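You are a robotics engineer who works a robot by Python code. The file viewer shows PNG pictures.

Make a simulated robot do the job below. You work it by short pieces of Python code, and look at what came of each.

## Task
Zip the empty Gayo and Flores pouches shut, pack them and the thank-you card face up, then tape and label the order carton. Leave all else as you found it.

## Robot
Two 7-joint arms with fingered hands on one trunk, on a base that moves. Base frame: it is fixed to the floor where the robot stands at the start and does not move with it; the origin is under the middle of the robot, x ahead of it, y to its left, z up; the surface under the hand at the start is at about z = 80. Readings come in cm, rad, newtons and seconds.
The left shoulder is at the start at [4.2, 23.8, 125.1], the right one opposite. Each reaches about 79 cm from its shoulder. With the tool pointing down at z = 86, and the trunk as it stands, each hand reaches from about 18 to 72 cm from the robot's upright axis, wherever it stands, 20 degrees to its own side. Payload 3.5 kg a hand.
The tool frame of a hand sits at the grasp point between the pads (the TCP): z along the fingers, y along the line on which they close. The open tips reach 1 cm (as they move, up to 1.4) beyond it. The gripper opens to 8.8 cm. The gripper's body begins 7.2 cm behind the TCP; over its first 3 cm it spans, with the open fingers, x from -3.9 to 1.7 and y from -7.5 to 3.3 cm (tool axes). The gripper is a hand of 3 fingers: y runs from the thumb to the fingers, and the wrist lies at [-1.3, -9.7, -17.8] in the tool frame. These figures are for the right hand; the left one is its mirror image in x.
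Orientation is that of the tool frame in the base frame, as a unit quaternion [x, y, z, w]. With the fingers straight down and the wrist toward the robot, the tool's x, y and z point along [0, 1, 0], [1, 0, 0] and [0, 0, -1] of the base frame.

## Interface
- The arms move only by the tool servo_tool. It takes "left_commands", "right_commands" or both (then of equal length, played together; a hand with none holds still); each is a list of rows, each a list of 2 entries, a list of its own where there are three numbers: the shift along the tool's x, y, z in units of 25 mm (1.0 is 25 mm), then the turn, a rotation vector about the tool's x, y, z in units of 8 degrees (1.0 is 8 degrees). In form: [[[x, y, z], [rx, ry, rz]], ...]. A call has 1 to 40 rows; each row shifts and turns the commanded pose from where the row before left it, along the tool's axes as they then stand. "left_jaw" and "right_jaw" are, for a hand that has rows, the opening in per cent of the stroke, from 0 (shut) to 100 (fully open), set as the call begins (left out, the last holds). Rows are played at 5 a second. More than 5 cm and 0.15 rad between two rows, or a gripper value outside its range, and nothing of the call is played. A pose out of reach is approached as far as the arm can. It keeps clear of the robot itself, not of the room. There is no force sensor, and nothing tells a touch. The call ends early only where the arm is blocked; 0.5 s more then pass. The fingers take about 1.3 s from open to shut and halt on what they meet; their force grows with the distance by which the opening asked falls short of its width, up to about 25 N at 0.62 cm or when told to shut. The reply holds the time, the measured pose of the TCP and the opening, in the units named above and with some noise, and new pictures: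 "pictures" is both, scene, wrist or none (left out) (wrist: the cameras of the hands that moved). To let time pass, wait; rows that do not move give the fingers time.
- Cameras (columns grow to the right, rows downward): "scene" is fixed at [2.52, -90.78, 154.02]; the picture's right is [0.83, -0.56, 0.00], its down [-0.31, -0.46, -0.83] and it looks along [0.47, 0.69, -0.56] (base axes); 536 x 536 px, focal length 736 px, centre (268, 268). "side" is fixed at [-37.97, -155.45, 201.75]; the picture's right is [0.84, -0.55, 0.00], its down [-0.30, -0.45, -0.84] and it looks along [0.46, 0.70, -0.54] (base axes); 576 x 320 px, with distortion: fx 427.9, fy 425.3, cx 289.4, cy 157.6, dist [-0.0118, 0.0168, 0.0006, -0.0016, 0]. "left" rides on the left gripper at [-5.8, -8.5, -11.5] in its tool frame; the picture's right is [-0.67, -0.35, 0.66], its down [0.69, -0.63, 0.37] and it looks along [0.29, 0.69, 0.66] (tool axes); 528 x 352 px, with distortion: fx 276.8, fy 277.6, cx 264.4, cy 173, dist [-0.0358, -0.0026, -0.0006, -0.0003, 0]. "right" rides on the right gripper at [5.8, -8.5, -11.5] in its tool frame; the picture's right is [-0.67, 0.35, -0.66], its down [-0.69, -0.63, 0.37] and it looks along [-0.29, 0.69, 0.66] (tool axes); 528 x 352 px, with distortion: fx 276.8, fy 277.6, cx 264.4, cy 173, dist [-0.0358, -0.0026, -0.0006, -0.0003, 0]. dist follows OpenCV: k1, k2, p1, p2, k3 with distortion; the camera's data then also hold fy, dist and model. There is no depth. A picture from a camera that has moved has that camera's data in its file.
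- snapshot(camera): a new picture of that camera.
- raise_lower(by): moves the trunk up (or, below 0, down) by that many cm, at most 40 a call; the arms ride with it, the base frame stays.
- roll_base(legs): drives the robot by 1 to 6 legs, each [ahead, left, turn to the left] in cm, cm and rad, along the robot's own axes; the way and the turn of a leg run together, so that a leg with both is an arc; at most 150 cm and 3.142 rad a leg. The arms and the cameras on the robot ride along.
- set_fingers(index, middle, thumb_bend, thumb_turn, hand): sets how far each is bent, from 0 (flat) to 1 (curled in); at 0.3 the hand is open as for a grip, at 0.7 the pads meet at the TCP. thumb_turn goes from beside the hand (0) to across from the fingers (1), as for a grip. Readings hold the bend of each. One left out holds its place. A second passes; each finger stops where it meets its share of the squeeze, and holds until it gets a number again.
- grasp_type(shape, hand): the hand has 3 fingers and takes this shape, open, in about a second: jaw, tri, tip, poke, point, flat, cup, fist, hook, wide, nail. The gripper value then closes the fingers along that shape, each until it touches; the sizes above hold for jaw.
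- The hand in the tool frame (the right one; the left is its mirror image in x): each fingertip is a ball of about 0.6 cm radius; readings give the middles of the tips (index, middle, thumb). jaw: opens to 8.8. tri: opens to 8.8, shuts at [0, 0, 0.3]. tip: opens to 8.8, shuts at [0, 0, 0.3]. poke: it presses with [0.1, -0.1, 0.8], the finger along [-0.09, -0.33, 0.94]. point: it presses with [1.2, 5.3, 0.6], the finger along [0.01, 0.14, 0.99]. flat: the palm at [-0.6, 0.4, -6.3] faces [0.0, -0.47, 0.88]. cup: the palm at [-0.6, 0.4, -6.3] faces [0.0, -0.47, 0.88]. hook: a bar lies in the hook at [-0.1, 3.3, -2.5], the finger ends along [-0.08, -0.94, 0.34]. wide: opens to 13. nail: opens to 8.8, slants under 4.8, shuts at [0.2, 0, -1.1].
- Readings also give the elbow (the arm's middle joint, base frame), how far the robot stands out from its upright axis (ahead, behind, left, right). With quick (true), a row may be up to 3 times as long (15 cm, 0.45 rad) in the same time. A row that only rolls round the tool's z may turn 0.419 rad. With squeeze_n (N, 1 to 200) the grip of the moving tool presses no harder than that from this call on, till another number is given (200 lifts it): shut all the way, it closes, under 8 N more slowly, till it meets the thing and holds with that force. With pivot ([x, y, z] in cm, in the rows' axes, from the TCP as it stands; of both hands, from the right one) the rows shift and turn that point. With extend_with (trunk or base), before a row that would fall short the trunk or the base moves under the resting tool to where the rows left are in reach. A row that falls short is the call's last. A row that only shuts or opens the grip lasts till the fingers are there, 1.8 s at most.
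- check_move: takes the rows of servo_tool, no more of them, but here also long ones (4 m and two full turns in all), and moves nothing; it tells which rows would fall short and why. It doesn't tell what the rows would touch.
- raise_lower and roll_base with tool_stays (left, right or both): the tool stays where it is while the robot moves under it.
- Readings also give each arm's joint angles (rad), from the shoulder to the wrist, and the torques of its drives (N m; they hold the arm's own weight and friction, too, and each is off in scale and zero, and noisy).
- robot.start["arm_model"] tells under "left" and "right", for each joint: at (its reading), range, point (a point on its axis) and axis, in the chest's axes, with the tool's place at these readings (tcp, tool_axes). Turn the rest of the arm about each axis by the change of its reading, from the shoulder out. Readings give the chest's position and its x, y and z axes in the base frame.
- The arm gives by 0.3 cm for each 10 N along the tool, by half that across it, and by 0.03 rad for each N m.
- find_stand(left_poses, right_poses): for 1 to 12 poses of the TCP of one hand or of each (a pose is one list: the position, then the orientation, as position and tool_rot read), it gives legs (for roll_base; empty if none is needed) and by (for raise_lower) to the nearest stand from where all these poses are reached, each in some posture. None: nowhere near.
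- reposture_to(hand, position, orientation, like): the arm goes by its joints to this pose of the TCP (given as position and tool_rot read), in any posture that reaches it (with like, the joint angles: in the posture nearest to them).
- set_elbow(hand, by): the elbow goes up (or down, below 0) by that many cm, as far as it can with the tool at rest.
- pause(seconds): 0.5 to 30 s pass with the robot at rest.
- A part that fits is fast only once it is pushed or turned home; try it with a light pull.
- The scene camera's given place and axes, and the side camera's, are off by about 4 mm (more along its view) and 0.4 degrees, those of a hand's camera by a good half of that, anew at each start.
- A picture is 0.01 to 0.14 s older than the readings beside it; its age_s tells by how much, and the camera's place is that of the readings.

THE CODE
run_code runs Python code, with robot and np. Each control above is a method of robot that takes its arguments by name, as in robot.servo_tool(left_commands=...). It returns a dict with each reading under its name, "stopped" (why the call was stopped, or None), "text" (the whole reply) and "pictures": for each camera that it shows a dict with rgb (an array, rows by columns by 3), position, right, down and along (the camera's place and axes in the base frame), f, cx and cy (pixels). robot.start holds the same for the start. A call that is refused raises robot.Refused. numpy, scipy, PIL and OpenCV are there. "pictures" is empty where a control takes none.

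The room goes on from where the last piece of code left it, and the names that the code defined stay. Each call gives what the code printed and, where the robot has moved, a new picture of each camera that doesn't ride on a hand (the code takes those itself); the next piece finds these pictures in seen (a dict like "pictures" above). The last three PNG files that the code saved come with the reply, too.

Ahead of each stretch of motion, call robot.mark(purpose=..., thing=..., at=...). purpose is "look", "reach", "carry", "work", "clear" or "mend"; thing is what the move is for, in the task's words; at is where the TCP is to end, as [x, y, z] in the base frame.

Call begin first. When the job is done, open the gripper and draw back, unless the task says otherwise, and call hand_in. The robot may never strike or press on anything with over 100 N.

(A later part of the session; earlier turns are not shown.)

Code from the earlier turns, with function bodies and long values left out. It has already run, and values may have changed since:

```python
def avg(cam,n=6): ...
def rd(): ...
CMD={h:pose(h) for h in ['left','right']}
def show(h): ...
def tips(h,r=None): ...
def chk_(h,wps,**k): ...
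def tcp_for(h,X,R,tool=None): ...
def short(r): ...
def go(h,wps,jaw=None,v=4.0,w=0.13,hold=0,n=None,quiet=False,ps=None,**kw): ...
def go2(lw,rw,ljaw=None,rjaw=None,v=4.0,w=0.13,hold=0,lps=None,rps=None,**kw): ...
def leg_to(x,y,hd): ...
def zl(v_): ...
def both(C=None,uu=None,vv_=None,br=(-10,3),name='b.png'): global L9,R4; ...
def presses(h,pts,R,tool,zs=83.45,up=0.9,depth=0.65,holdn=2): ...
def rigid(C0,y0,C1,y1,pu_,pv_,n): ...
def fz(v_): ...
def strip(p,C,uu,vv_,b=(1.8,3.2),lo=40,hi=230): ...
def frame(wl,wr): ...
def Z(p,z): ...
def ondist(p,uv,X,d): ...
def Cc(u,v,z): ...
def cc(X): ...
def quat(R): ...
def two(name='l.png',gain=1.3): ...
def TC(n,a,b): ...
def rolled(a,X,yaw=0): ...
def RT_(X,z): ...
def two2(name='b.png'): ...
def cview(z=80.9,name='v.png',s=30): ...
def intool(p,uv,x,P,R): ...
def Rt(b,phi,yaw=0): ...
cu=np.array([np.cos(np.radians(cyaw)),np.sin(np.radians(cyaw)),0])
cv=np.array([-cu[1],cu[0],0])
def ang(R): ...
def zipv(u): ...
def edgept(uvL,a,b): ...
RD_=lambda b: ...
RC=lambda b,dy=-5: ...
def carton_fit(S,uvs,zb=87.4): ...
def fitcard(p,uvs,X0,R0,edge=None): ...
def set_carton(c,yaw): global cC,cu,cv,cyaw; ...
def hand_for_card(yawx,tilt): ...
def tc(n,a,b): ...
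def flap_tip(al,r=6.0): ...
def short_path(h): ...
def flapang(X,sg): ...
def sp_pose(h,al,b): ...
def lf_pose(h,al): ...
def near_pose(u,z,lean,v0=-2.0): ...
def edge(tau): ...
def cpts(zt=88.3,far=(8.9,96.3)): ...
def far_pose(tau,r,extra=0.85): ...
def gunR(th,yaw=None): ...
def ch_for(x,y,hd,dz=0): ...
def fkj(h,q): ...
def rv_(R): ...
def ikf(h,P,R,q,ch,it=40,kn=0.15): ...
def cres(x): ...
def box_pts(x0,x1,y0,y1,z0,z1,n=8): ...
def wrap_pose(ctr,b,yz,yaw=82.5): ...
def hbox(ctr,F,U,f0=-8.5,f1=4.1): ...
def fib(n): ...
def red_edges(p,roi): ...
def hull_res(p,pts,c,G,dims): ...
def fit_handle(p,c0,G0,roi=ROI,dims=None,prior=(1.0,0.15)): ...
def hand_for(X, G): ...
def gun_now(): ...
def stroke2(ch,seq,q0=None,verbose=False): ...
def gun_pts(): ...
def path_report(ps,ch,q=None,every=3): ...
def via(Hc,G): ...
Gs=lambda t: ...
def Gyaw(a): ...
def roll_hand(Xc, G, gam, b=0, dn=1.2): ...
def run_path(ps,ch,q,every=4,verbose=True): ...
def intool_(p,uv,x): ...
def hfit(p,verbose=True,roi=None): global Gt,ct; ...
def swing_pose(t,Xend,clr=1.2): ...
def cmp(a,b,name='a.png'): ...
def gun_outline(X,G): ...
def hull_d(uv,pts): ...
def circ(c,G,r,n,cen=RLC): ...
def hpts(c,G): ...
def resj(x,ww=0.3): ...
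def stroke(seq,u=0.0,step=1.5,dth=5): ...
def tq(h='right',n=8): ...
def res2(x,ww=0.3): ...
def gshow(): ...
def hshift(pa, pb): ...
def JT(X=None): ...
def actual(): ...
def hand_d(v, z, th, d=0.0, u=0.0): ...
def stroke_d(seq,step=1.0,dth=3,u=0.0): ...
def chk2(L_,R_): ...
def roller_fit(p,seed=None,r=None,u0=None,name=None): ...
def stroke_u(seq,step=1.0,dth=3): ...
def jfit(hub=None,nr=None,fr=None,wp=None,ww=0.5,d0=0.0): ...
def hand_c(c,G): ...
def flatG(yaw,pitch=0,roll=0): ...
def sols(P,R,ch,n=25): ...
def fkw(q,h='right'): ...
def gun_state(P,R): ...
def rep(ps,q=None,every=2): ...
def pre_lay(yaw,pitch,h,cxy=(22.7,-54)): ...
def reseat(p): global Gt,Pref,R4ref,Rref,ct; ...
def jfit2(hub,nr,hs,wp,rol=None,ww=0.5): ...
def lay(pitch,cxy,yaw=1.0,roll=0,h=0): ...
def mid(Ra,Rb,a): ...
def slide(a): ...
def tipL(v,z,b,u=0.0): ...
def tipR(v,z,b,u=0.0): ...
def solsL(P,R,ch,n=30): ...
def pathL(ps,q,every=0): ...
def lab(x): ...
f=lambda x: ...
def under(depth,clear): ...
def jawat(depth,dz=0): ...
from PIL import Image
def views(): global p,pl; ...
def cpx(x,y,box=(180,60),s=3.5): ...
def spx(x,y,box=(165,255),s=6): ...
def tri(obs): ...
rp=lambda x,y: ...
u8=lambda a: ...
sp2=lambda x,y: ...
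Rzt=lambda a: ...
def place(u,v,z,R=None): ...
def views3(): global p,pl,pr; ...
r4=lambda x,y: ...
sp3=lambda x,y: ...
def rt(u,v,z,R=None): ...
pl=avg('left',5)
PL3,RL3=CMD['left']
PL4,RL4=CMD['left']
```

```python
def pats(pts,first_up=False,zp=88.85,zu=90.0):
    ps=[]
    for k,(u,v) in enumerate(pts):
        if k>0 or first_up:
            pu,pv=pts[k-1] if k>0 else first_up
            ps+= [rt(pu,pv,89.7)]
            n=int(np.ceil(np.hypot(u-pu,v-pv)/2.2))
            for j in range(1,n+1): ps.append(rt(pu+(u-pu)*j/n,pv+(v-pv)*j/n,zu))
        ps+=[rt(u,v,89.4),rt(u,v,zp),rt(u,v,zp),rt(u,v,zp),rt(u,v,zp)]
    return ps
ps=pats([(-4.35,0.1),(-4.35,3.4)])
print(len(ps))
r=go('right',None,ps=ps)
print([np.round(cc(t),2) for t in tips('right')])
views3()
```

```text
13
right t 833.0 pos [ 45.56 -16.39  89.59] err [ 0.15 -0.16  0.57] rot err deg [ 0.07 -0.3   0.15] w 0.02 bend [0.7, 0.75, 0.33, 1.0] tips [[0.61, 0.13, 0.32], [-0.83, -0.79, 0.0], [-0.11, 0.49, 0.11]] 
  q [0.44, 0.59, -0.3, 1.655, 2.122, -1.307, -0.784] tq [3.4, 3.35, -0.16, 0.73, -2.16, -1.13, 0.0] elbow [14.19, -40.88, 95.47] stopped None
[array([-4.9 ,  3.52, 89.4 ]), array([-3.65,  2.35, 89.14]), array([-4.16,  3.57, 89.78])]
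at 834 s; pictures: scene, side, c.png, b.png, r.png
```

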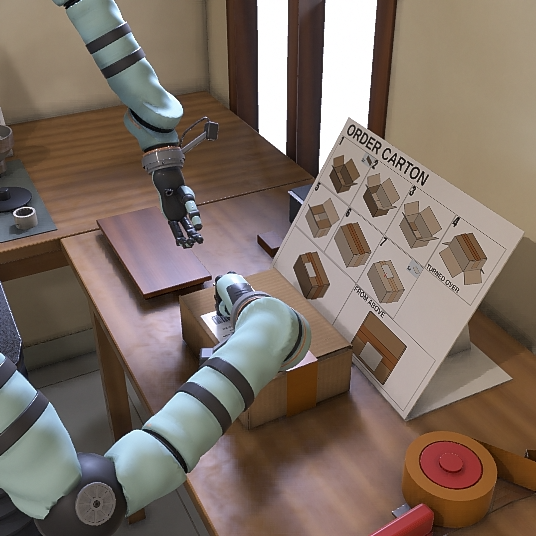

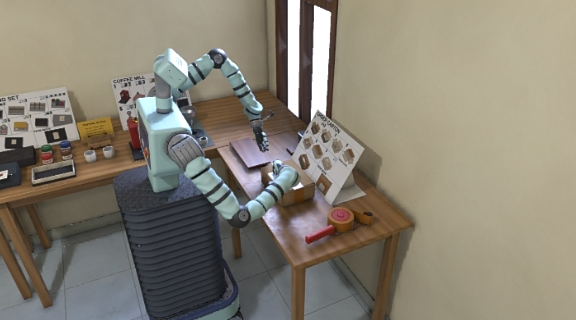

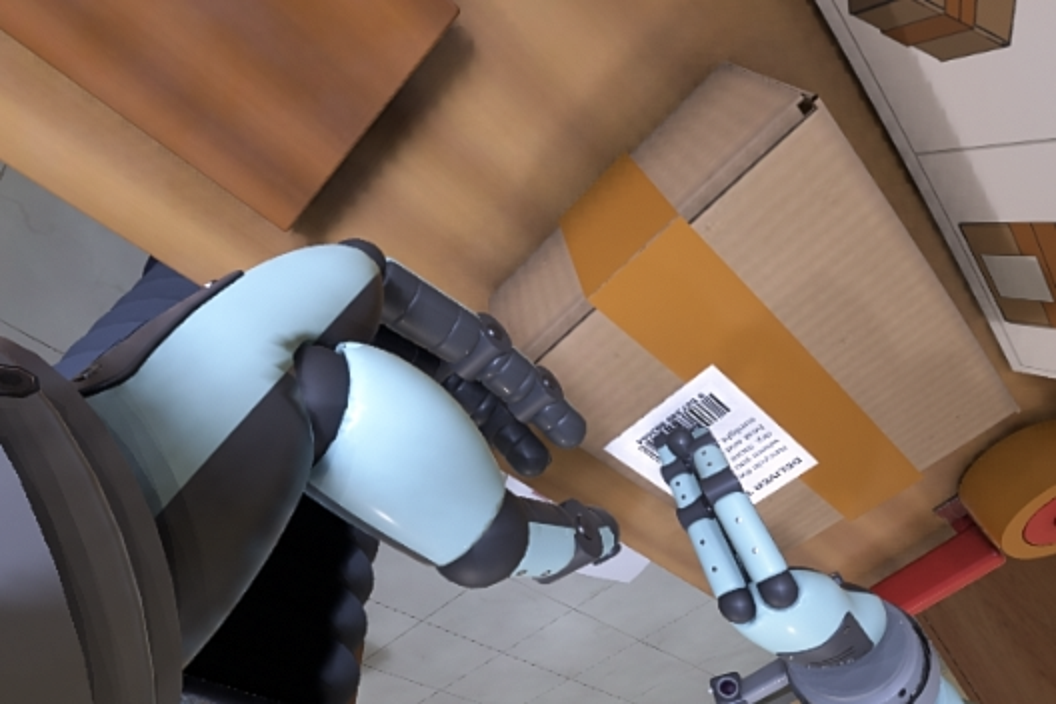

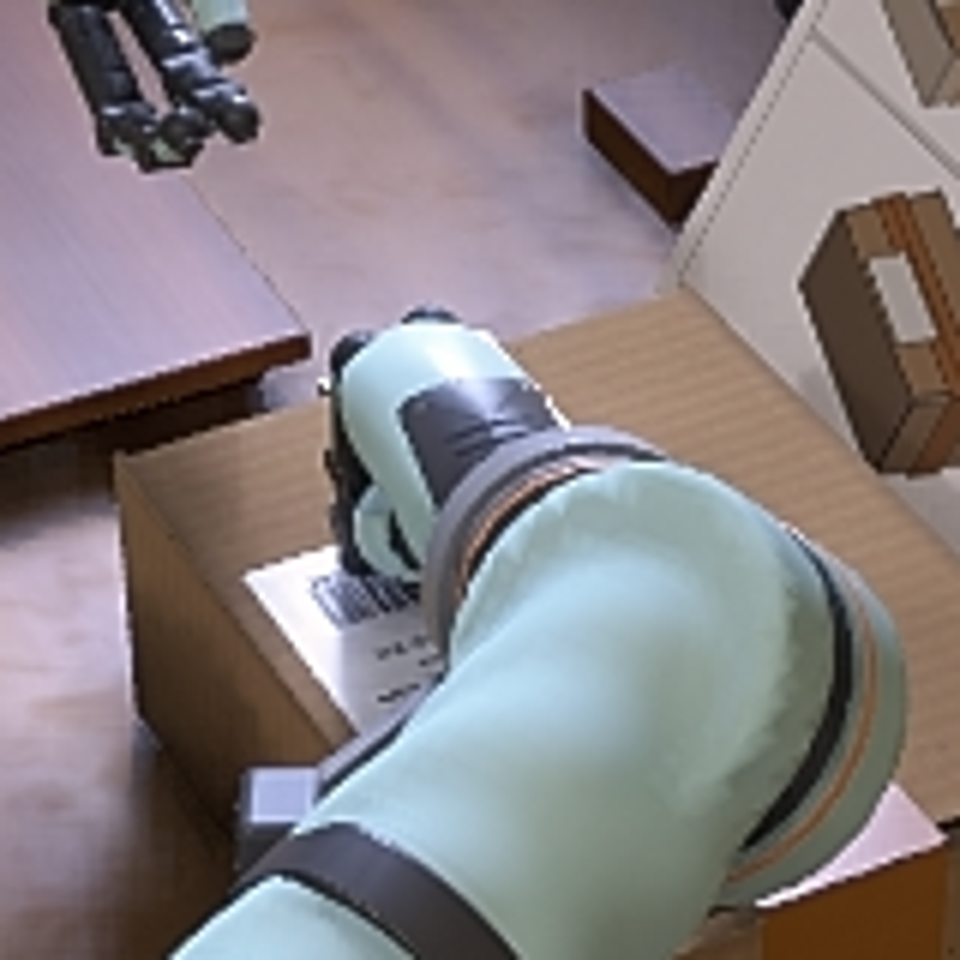

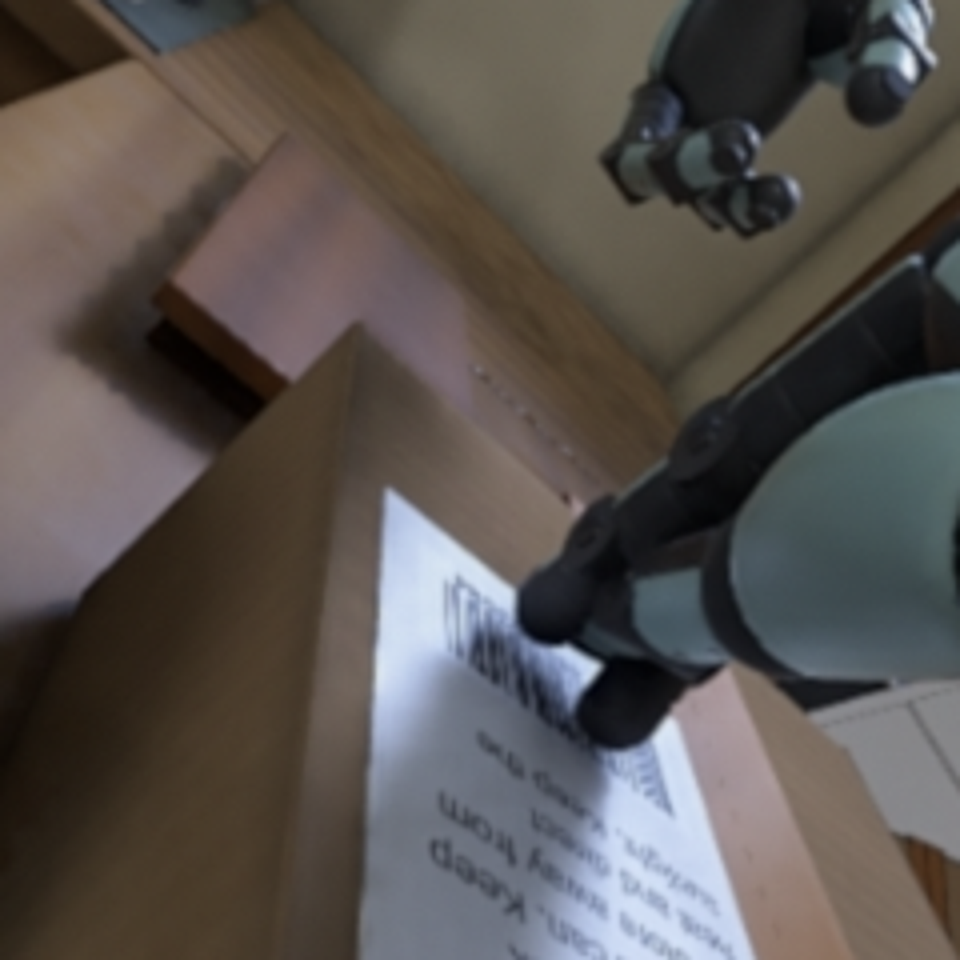

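```python
def pats(pts,prev,zp=88.95,zu=90.4):
    ps=[]
    for (u,v) in pts:
        pu,pv=prev
        ps+= [rt(pu,pv,89.7),rt(pu,pv,zu)]
        n=int(np.ceil(np.hypot(u-pu,v-pv)/2.3))
        for j in range(1,n+1): ps.append(rt(pu+(u-pu)*j/n,pv+(v-pv)*j/n,zu))
        ps+=[rt(u,v,89.6),rt(u,v,zp),rt(u,v,zp),rt(u,v,zp)]
        prev=(u,v)
    return ps
ps=pats([(-6.7,4.0),(-2.6,4.0),(-2.6,0.5)],(-4.35,3.4))
print(len(ps))
r=go('right',None,ps=ps)
print([np.round(cc(t),2) for t in tips('right')])
views3()
```

```text
24
right t 841.1 pos [ 47.02 -19.29  89.59] err [0.16 0.   0.47] rot err deg [ 0.07 -0.27  0.05] w 0.02 bend [0.71, 0.75, 0.32, 1.0] tips [[0.61, 0.13, 0.32], [-0.91, -0.66, -0.11], [-0.1, 0.38, 0.04]] 
  q [0.473, 0.614, -0.262, 1.557, 2.211, -1.386, -0.826] tq [5.04, 3.73, 1.45, 1.72, -1.67, -0.67, 0.04] elbow [14.96, -41.48, 95.91] stopped None
[array([-3.16,  0.78, 89.4 ]), array([-1.81, -0.36, 89.3 ]), array([-2.45,  0.71, 89.77])]
at 842 s; pictures: scene, side, c.png, b.png, r.png
```

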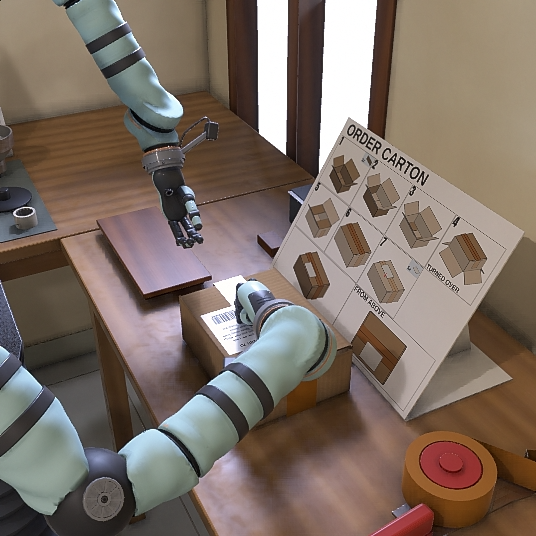

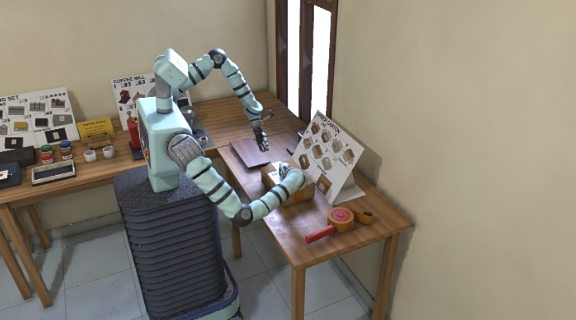

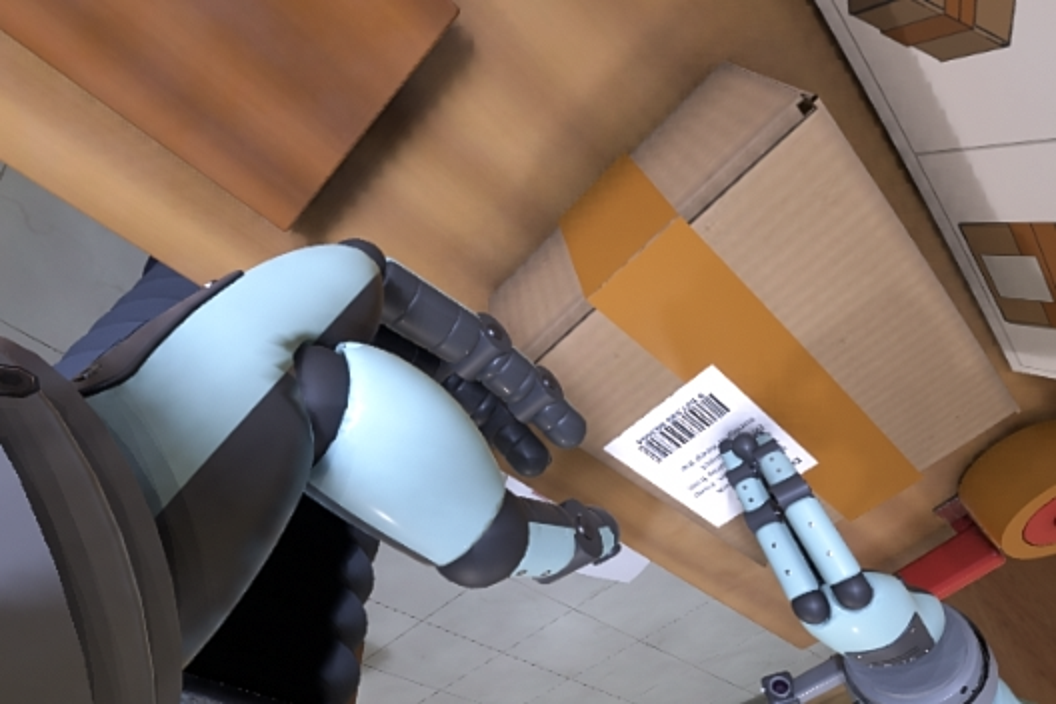

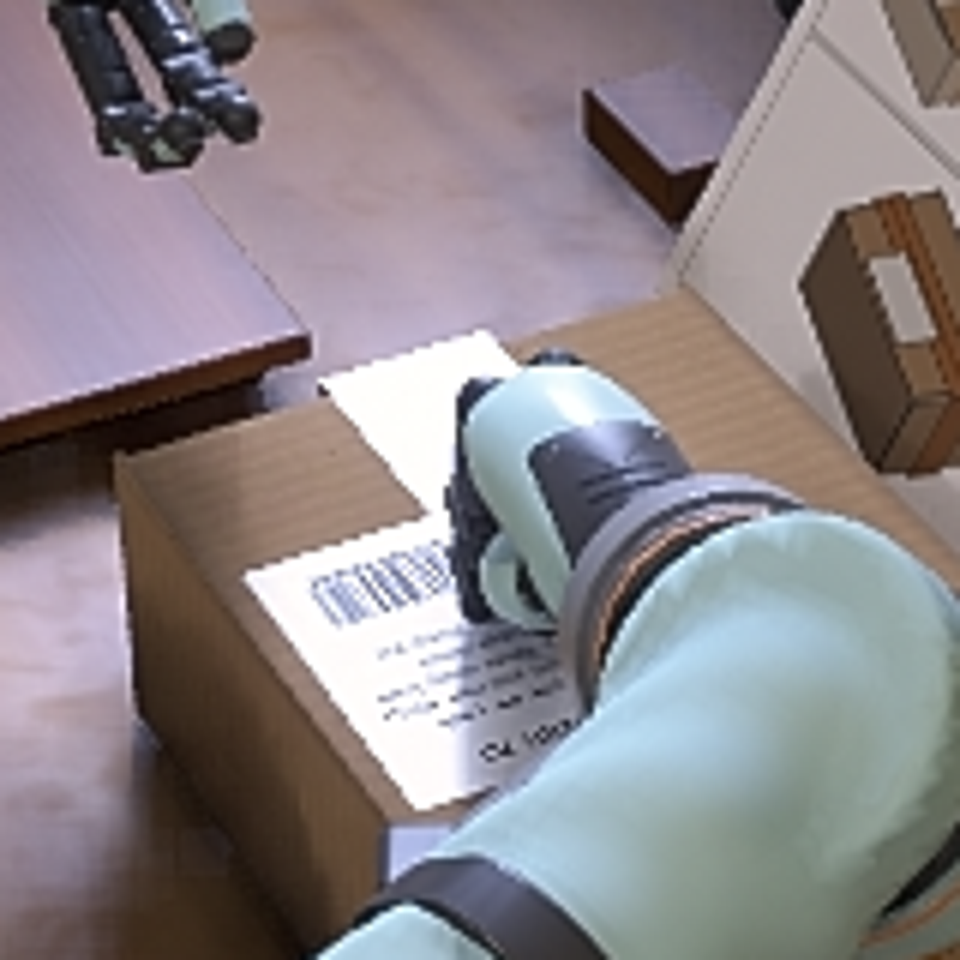

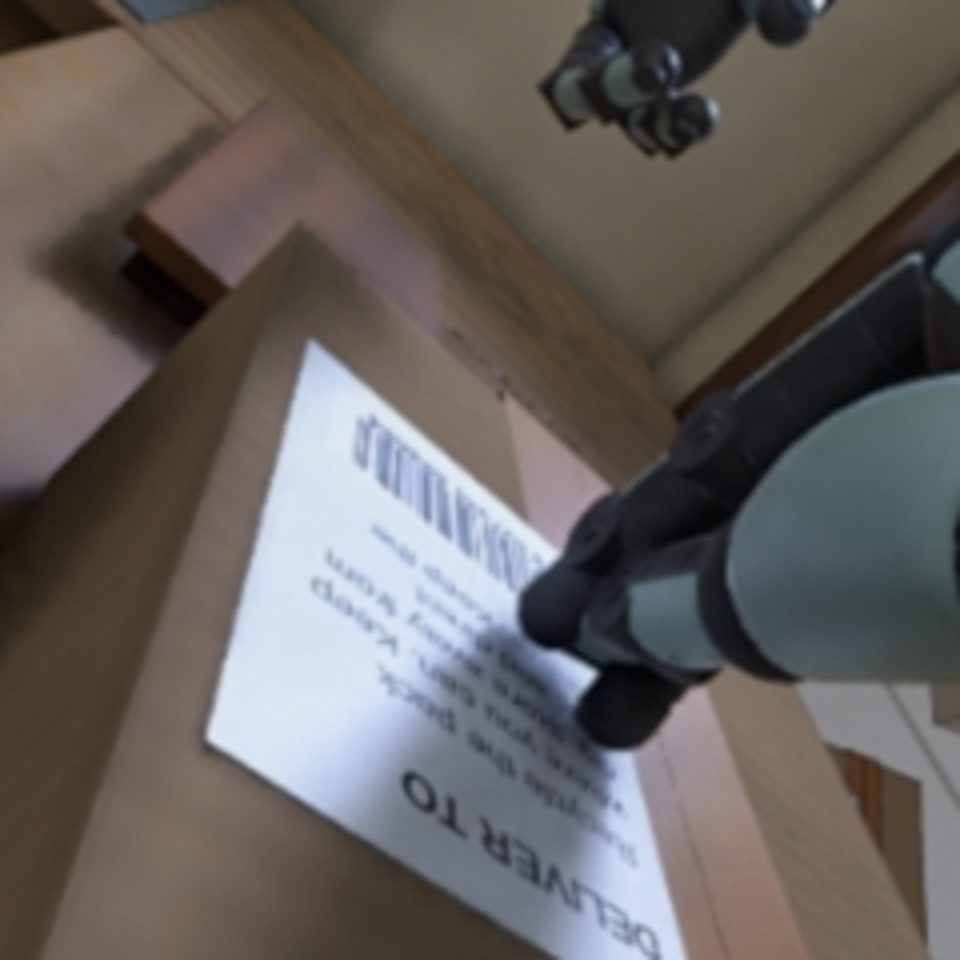

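```python
ps=pats([(-2.7,-3.1),(-6.7,-3.1),(-6.7,0.5)],(-2.6,0.5))
r=go('right',None,ps=ps)
print([np.round(cc(t),2) for t in tips('right')])
views3()
```

```text
right t 848.8 pos [ 42.94 -19.06  89.44] err [ 0.16 -0.18  0.32] rot err deg [ 0.07 -0.27  0.05] w 0.02 bend [0.71, 0.75, 0.32, 1.0] tips [[0.68, -0.05, 0.34], [-0.91, -0.66, -0.11], [-0.04, 0.34, 0.21]] 
  q [0.351, 0.656, -0.25, 1.731, 2.182, -1.335, -0.792] tq [4.36, 3.46, 1.45, 2.22, -1.43, -0.52, 0.03] elbow [11.18, -42.54, 95.41] stopped None
[array([-7.33,  0.48, 89.13]), array([-5.9 , -0.55, 89.15]), array([-6.58,  0.6 , 89.46])]
at 850 s; pictures: scene, side, c.png, b.png, r.png
```

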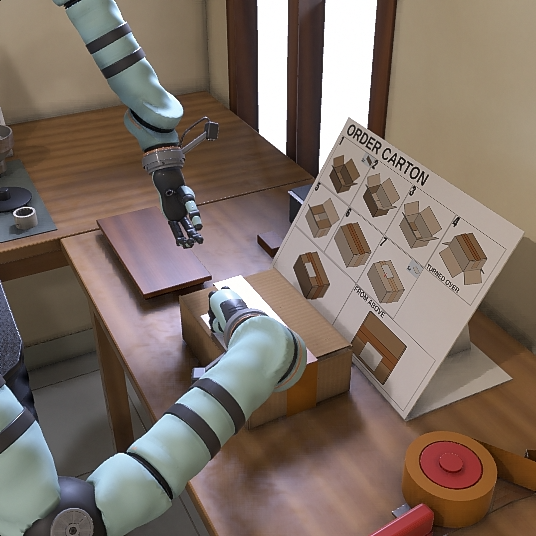

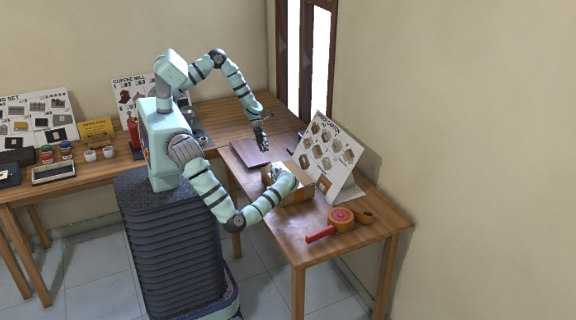

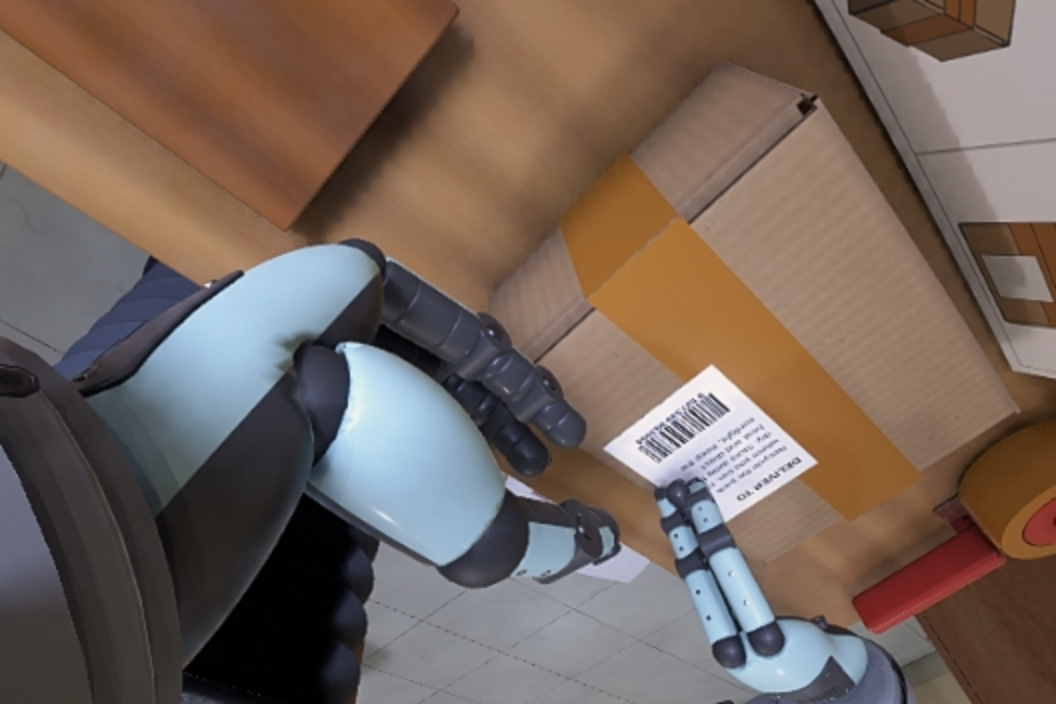

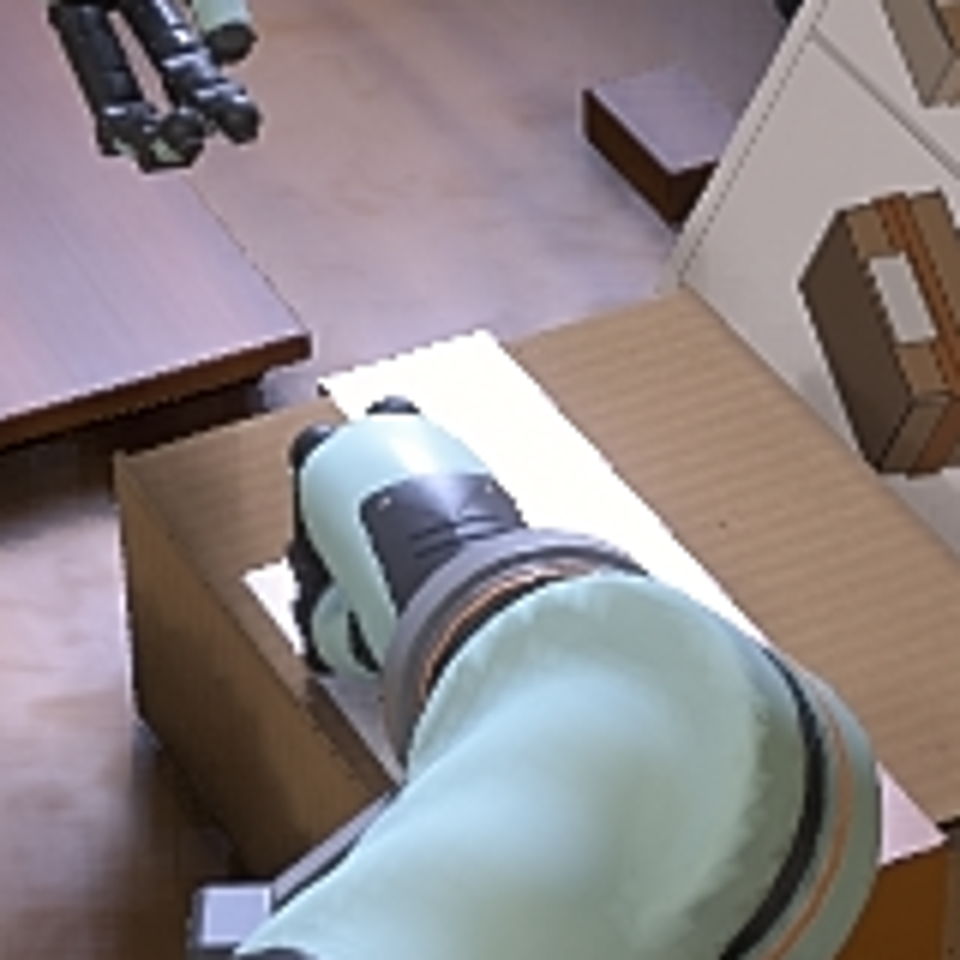

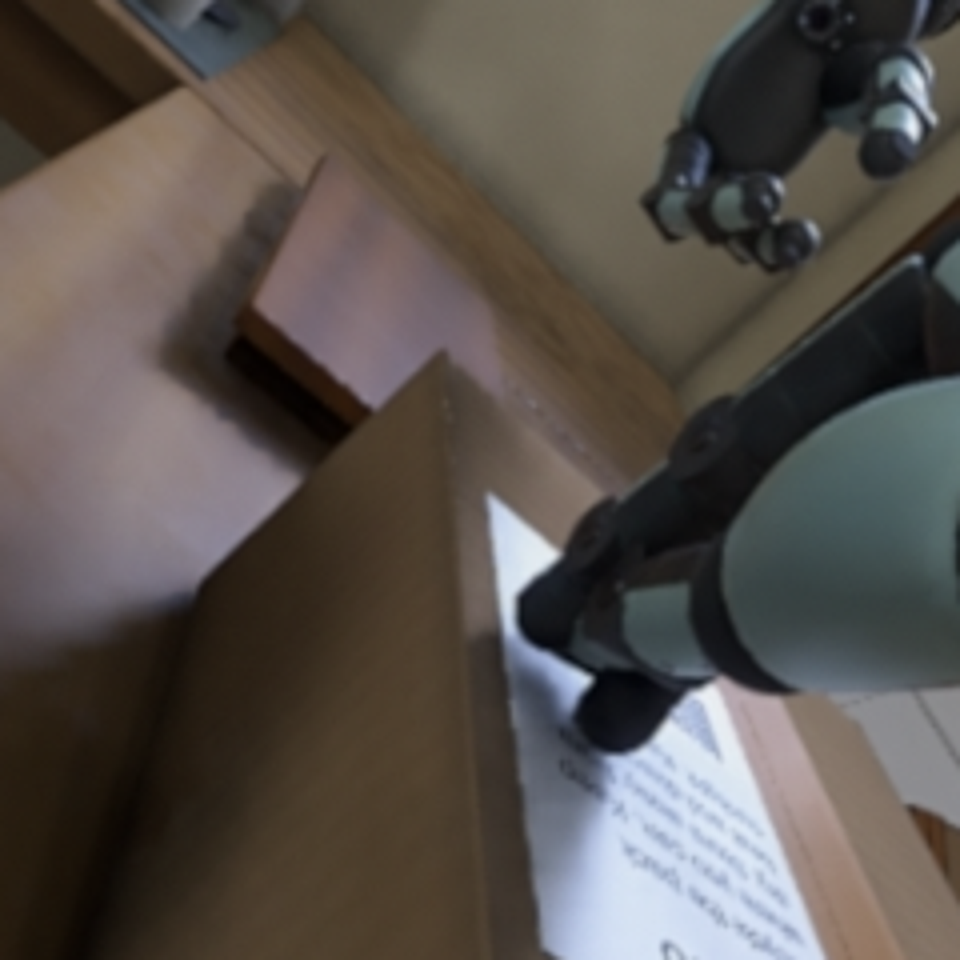

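```python
pl0=pl
ps=[rt(-6.7,0.5,89.1),rt(-6.7,0.5,89.1)]+[rt(-6.7,v,89.1) for v in np.linspace(0.1,-2.0,6)]
r=go('right',None,ps=ps)
print([np.round(cc(t),2) for t in tips('right')])
views3()
a=np.concatenate([np.array(u8(x).crop((280,160,440,290)).resize((640,520),Image.BICUBIC)) for x in (pl0,pl)],1)
Image.fromarray(a).save('c.png')
```

```text
right t 853.7 pos [ 42.76 -21.38  89.48] err [ 0.23 -0.01  0.21] rot err deg [ 0.08 -0.19  0.19] w 0.02 bend [0.71, 0.74, 0.7, 1.0] tips [[0.6, -0.1, 0.28], [-0.84, -0.67, 0.01], [0.02, 0.31, 0.19]] 
  q [0.339, 0.691, -0.218, 1.702, 2.255, -1.381, -0.824] tq [3.28, 5.55, 2.99, 0.84, -1.85, -0.82, -0.03] elbow [10.77, -43.6, 96.09] stopped None
[array([-7.21, -1.94, 89.2 ]), array([-5.9 , -2.8 , 89.09]), array([-6.59, -1.76, 89.5 ])]
at 855 s; pictures: scene, side, b.png, r.png, c.png
```

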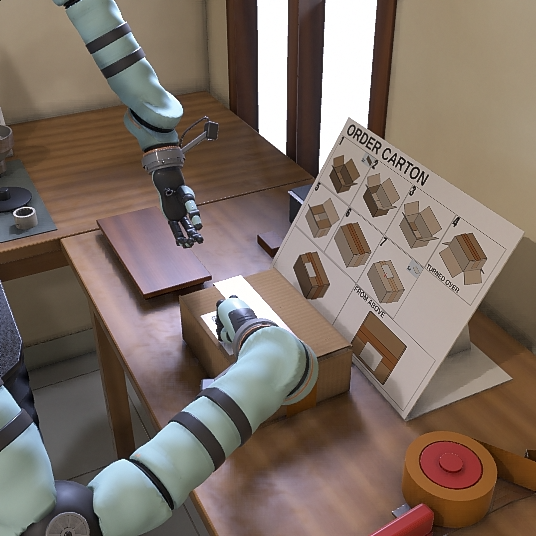

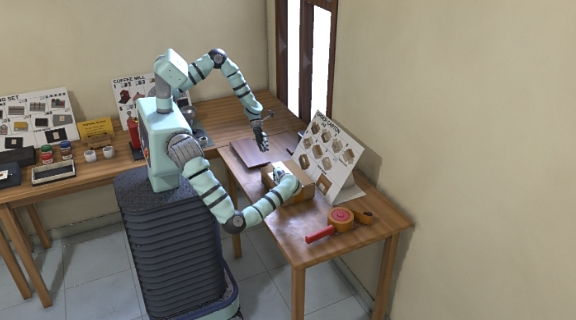

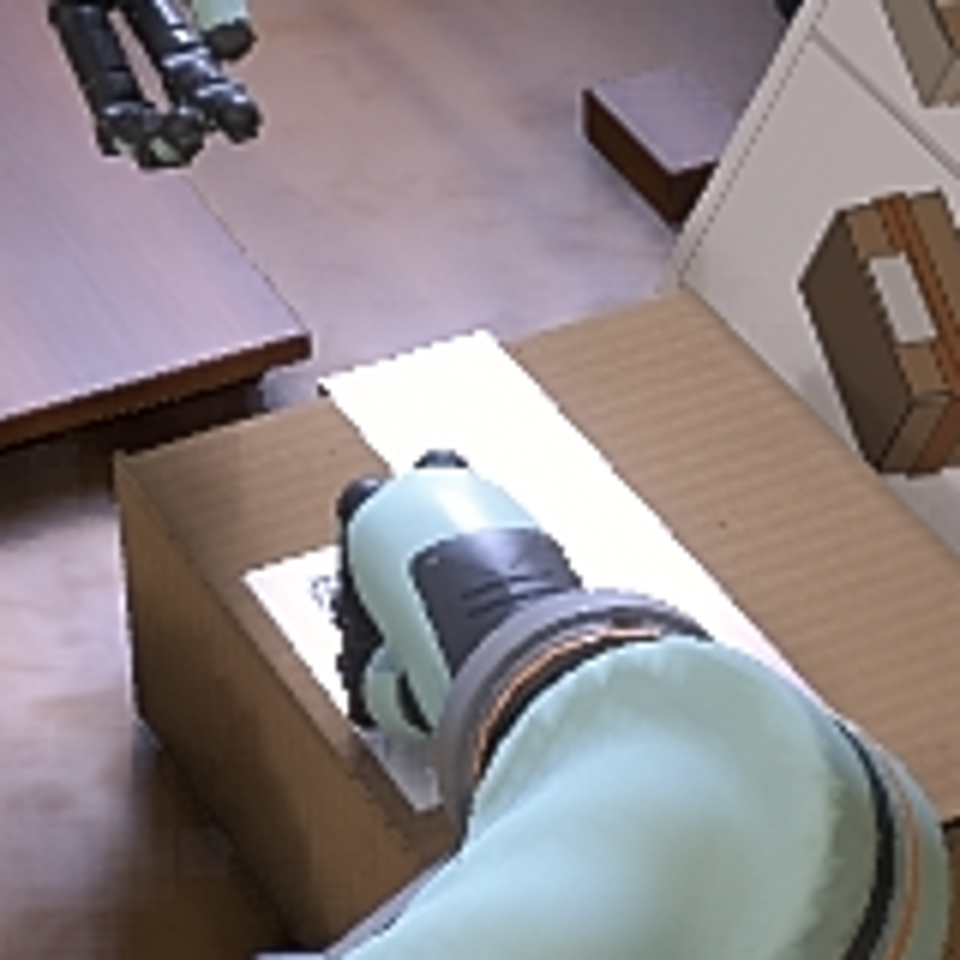

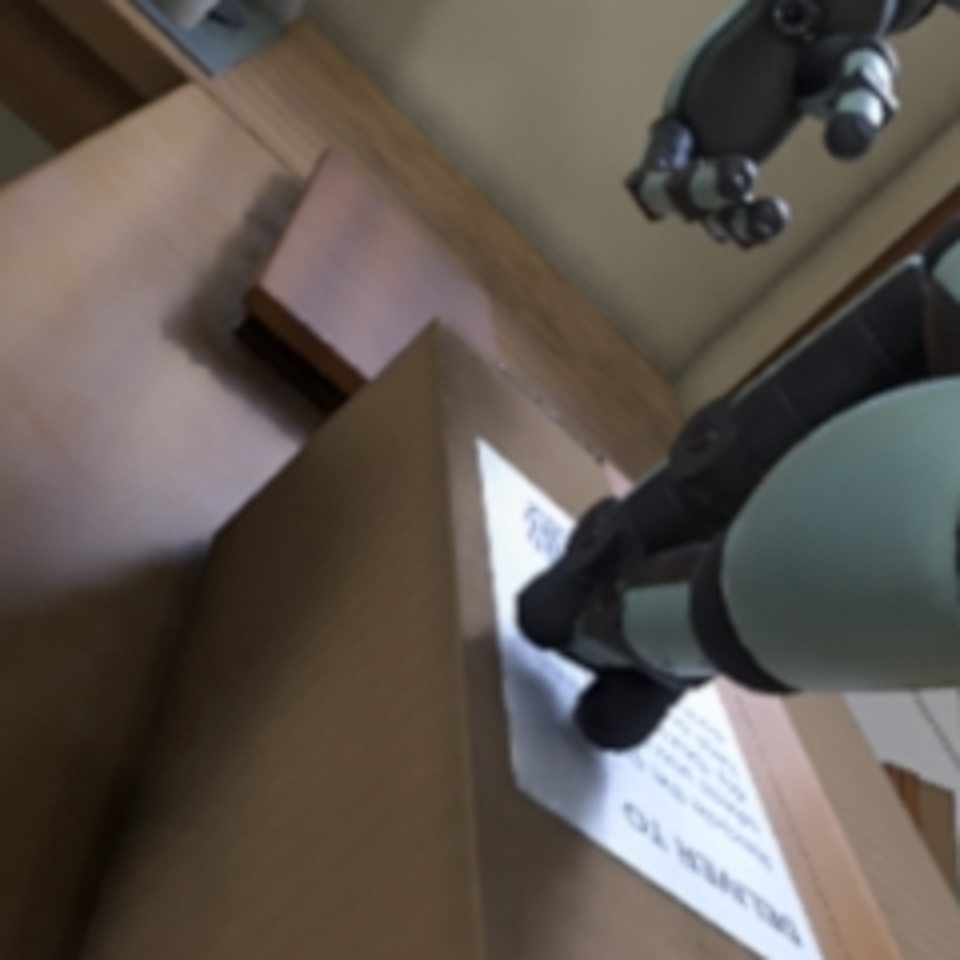

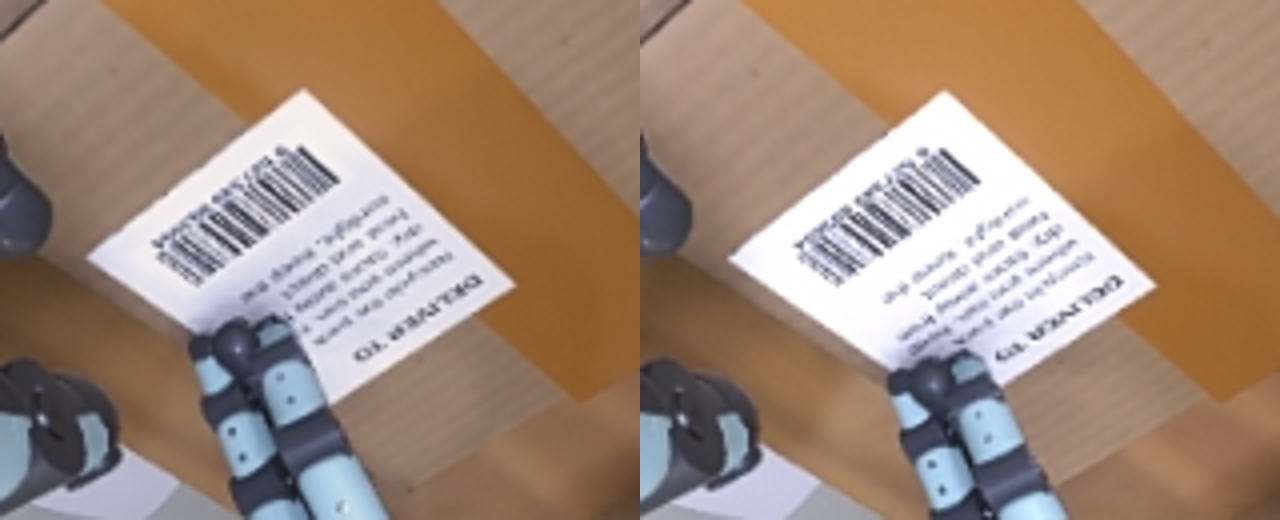

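```python
PR,RRn=CMD['right']; PL5,RL5=CMD['left']
up=np.array([0,0,1.])
RWa=[(PR+2*up,RRn),(PR+6.5*up-1.5*cv,RRn)]
LWa=[(PL5+0.7*up+0.7*cv,RL5),(PL5+2.5*up+2.5*cv,RL5)]
RWb=[(PR+11*up-8*cv-1.5*cu,RRn),(PR+13*up-15*cv-3*cu,RRn)]
LWb=[(PL5+4.5*up+7*cv,RL5),(PL5+5*up+12*cv,RL5)]
print(chk_('right',RWa+RWb)); print(chk_('left',LWa+LWb)); print(RWb[-1][0],LWb[-1][0])
```

```text
every row is in reach
every row is in reach
[ 38.03 -35.99 102.27] [ 48.48   5.66 101.43]
at 857 s; pictures: scene, side
```

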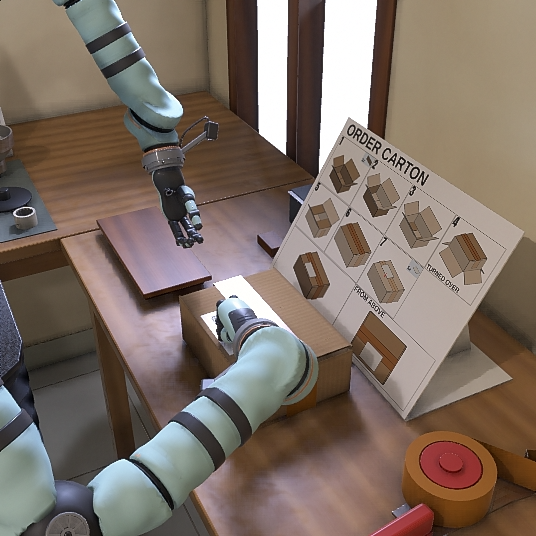

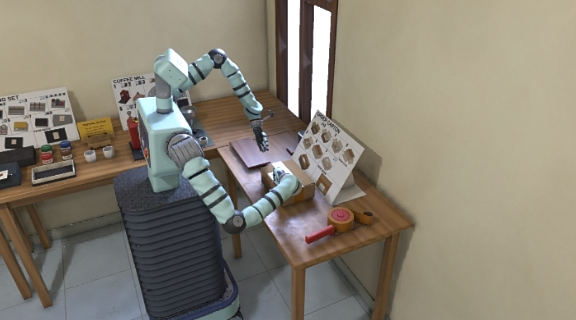

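```python
robot.mark(purpose='clear',thing='hands clear of the order carton',at=[38.0,-36.0,102.3])
r=go2(LWa,RWa,v=1.6)
r=go2(LWb,RWb,ljaw=100,rjaw=100,v=2.0)
pl=avg('left',3); p=avg('scene',4); pr=avg('right',3)
u8(pl).resize((1056,704),Image.BICUBIC).save('c.png')
u8(p).resize((1072,1072),Image.BICUBIC).save('b.png')
u8(pr).resize((1056,704),Image.BICUBIC).save('r.png')
```

```text
left t 858.3 pos [47.36 -3.75 99.03] err [-0.16  0.04  0.1 ] rot err deg [ 0.1  -0.26  0.17] w 1.54 bend [0.71, 0.71, 0.6, 1.0] tips [[-0.62, 0.3, 0.24], [0.91, 0.4, 0.22], [0.16, -2.57, 0.18]] 
  q [2.248, 0.656, -2.559, 1.824, -2.398, -0.59, 1.333] tq [12.78, 3.55, 1.99, -2.49, 0.07, -0.11, -0.01] elbow [36.18, 22.69, 136.37] stopped None
right t 858.3 pos [ 42.49 -22.93  95.76] err [ 0.11 -0.07 -0.01] rot err deg [-0.   -0.03  0.11] w 0.02 bend [0.7, 0.75, 0.7, 1.0] tips [[0.58, 0.15, 0.26], [-0.86, -0.62, -0.14], [-0.14, 0.24, -0.02]] 
  q [0.38, 0.812, -0.171, 1.81, 2.33, -1.379, -0.679] tq [7.44, 4.13, 5.69, 4.09, 0.72, 0.29, 0.03] elbow [11.16, -46.53, 98.86] stopped None
left t 860.7 pos [ 48.38   5.77 101.42] err [-0.1   0.11 -0.01] rot err deg [ 0.1  -0.26  0.17] w 8.55 bend [0.31, 0.3, 0.32, 0.97] tips [[-0.53, 4.78, 0.31], [0.87, 5.01, 0.31], [0.03, -5.07, 0.14]] 
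  q [2.258, 0.99, -2.581, 1.873, -2.801, -0.716, 1.564] tq [11.63, 0.9, 2.97, -2.54, 0.09, -0.02, -0.05] elbow [34.02, 32.38, 137.06] stopped None
right t 860.7 pos [ 38.14 -36.02 102.2 ] err [ 0.11 -0.03 -0.07] rot err deg [-0.   -0.03  0.11] w 8.07 bend [0.31, 0.3, 0.36, 0.97] tips [[0.45, 4.82, 0.32], [-0.87, 4.91, 0.28], [0.02, -4.95, 0.14]] 
  q [0.251, 1.1, 0.091, 1.7, 2.794, -1.663, -0.702] tq [6.12, 6.73, 6.56, 2.94, 0.67, 0.28, 0.12] elbow [6.23, -51.69, 105.11] stopped None
at 862 s; pictures: scene, side, c.png, b.png, r.png
```

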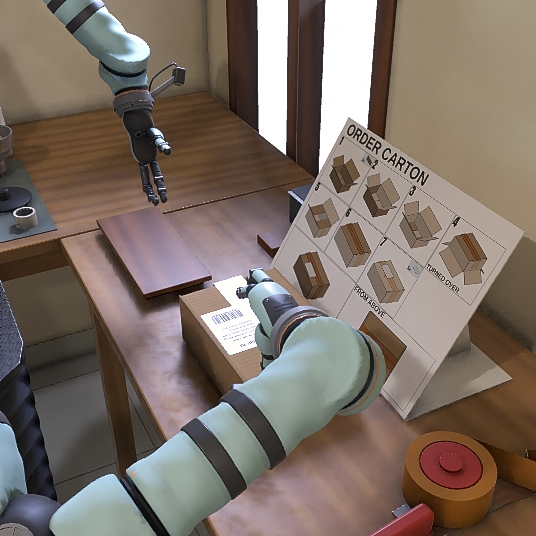

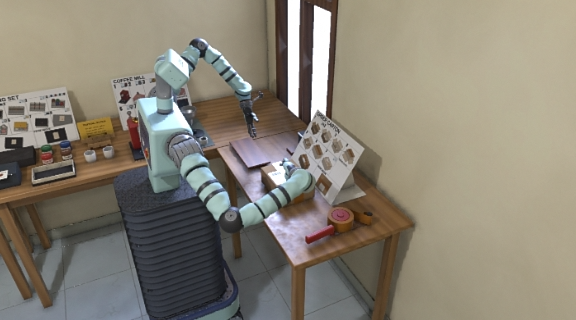

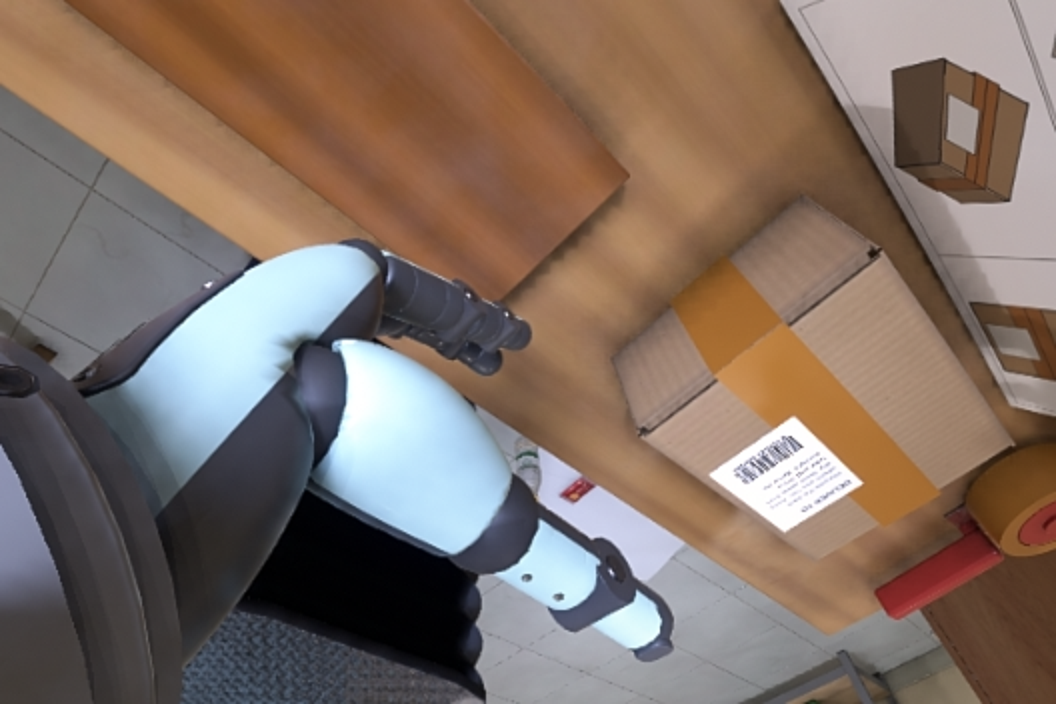

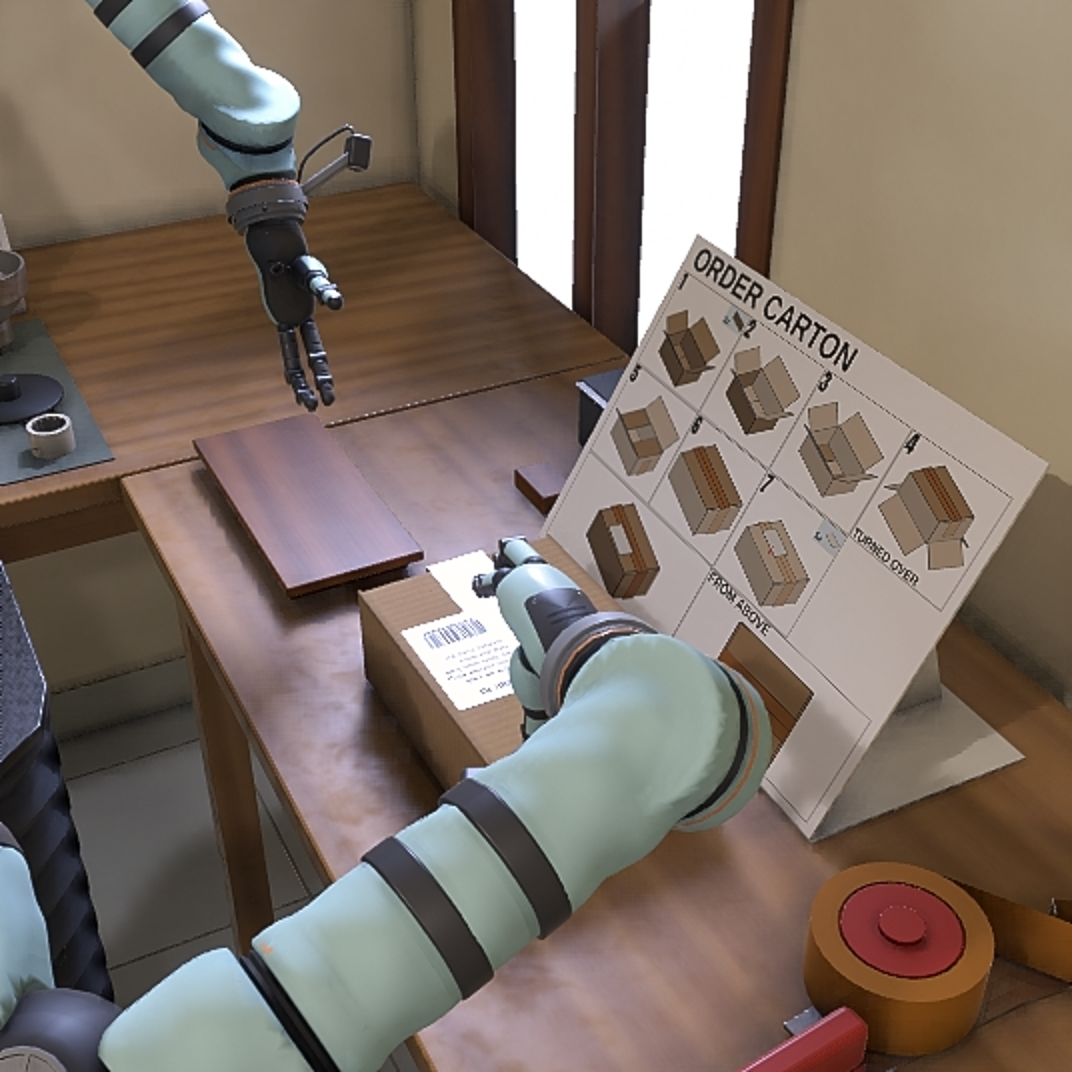

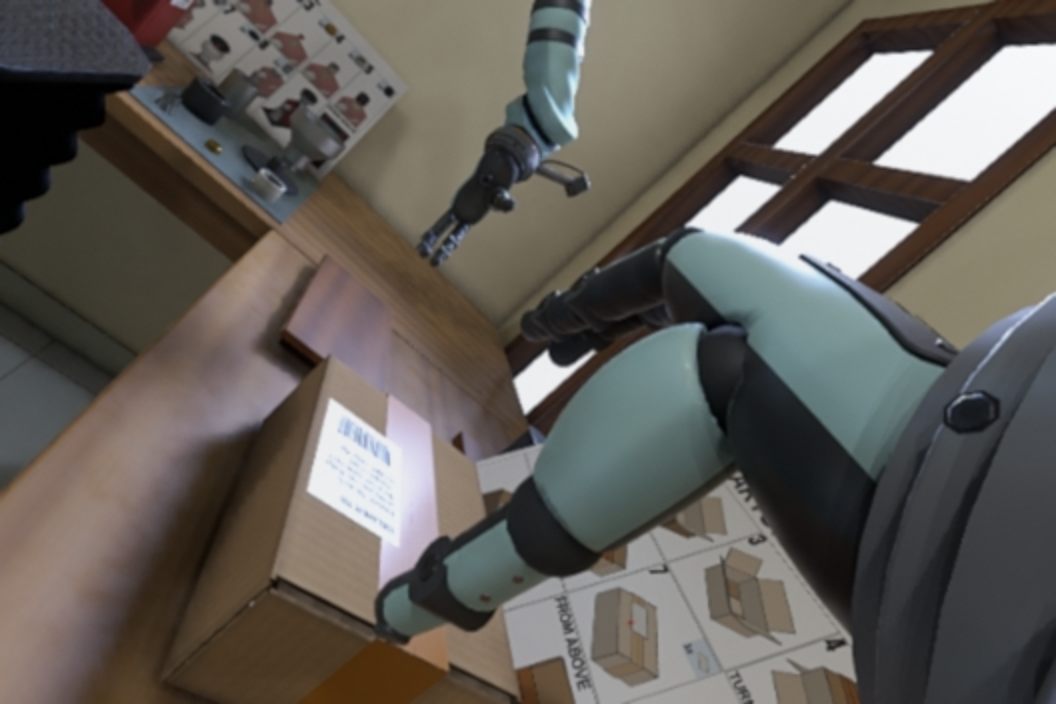

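```python
st=robot.start['pictures']; print(list(st))
sd=avg('side',3)
a=np.concatenate([np.array(u8(st['scene'])),np.array(u8(p))],1); Image.fromarray(a).resize((1608,804),Image.BICUBIC).save('b.png')
a=np.concatenate([np.array(u8(st['side'])),np.array(u8(sd))],0); Image.fromarray(a).resize((1152,1280),Image.BICUBIC).save('c.png')
```

```text
['scene', 'right', 'left', 'side']
at 864 s; pictures: b.png, c.png
```

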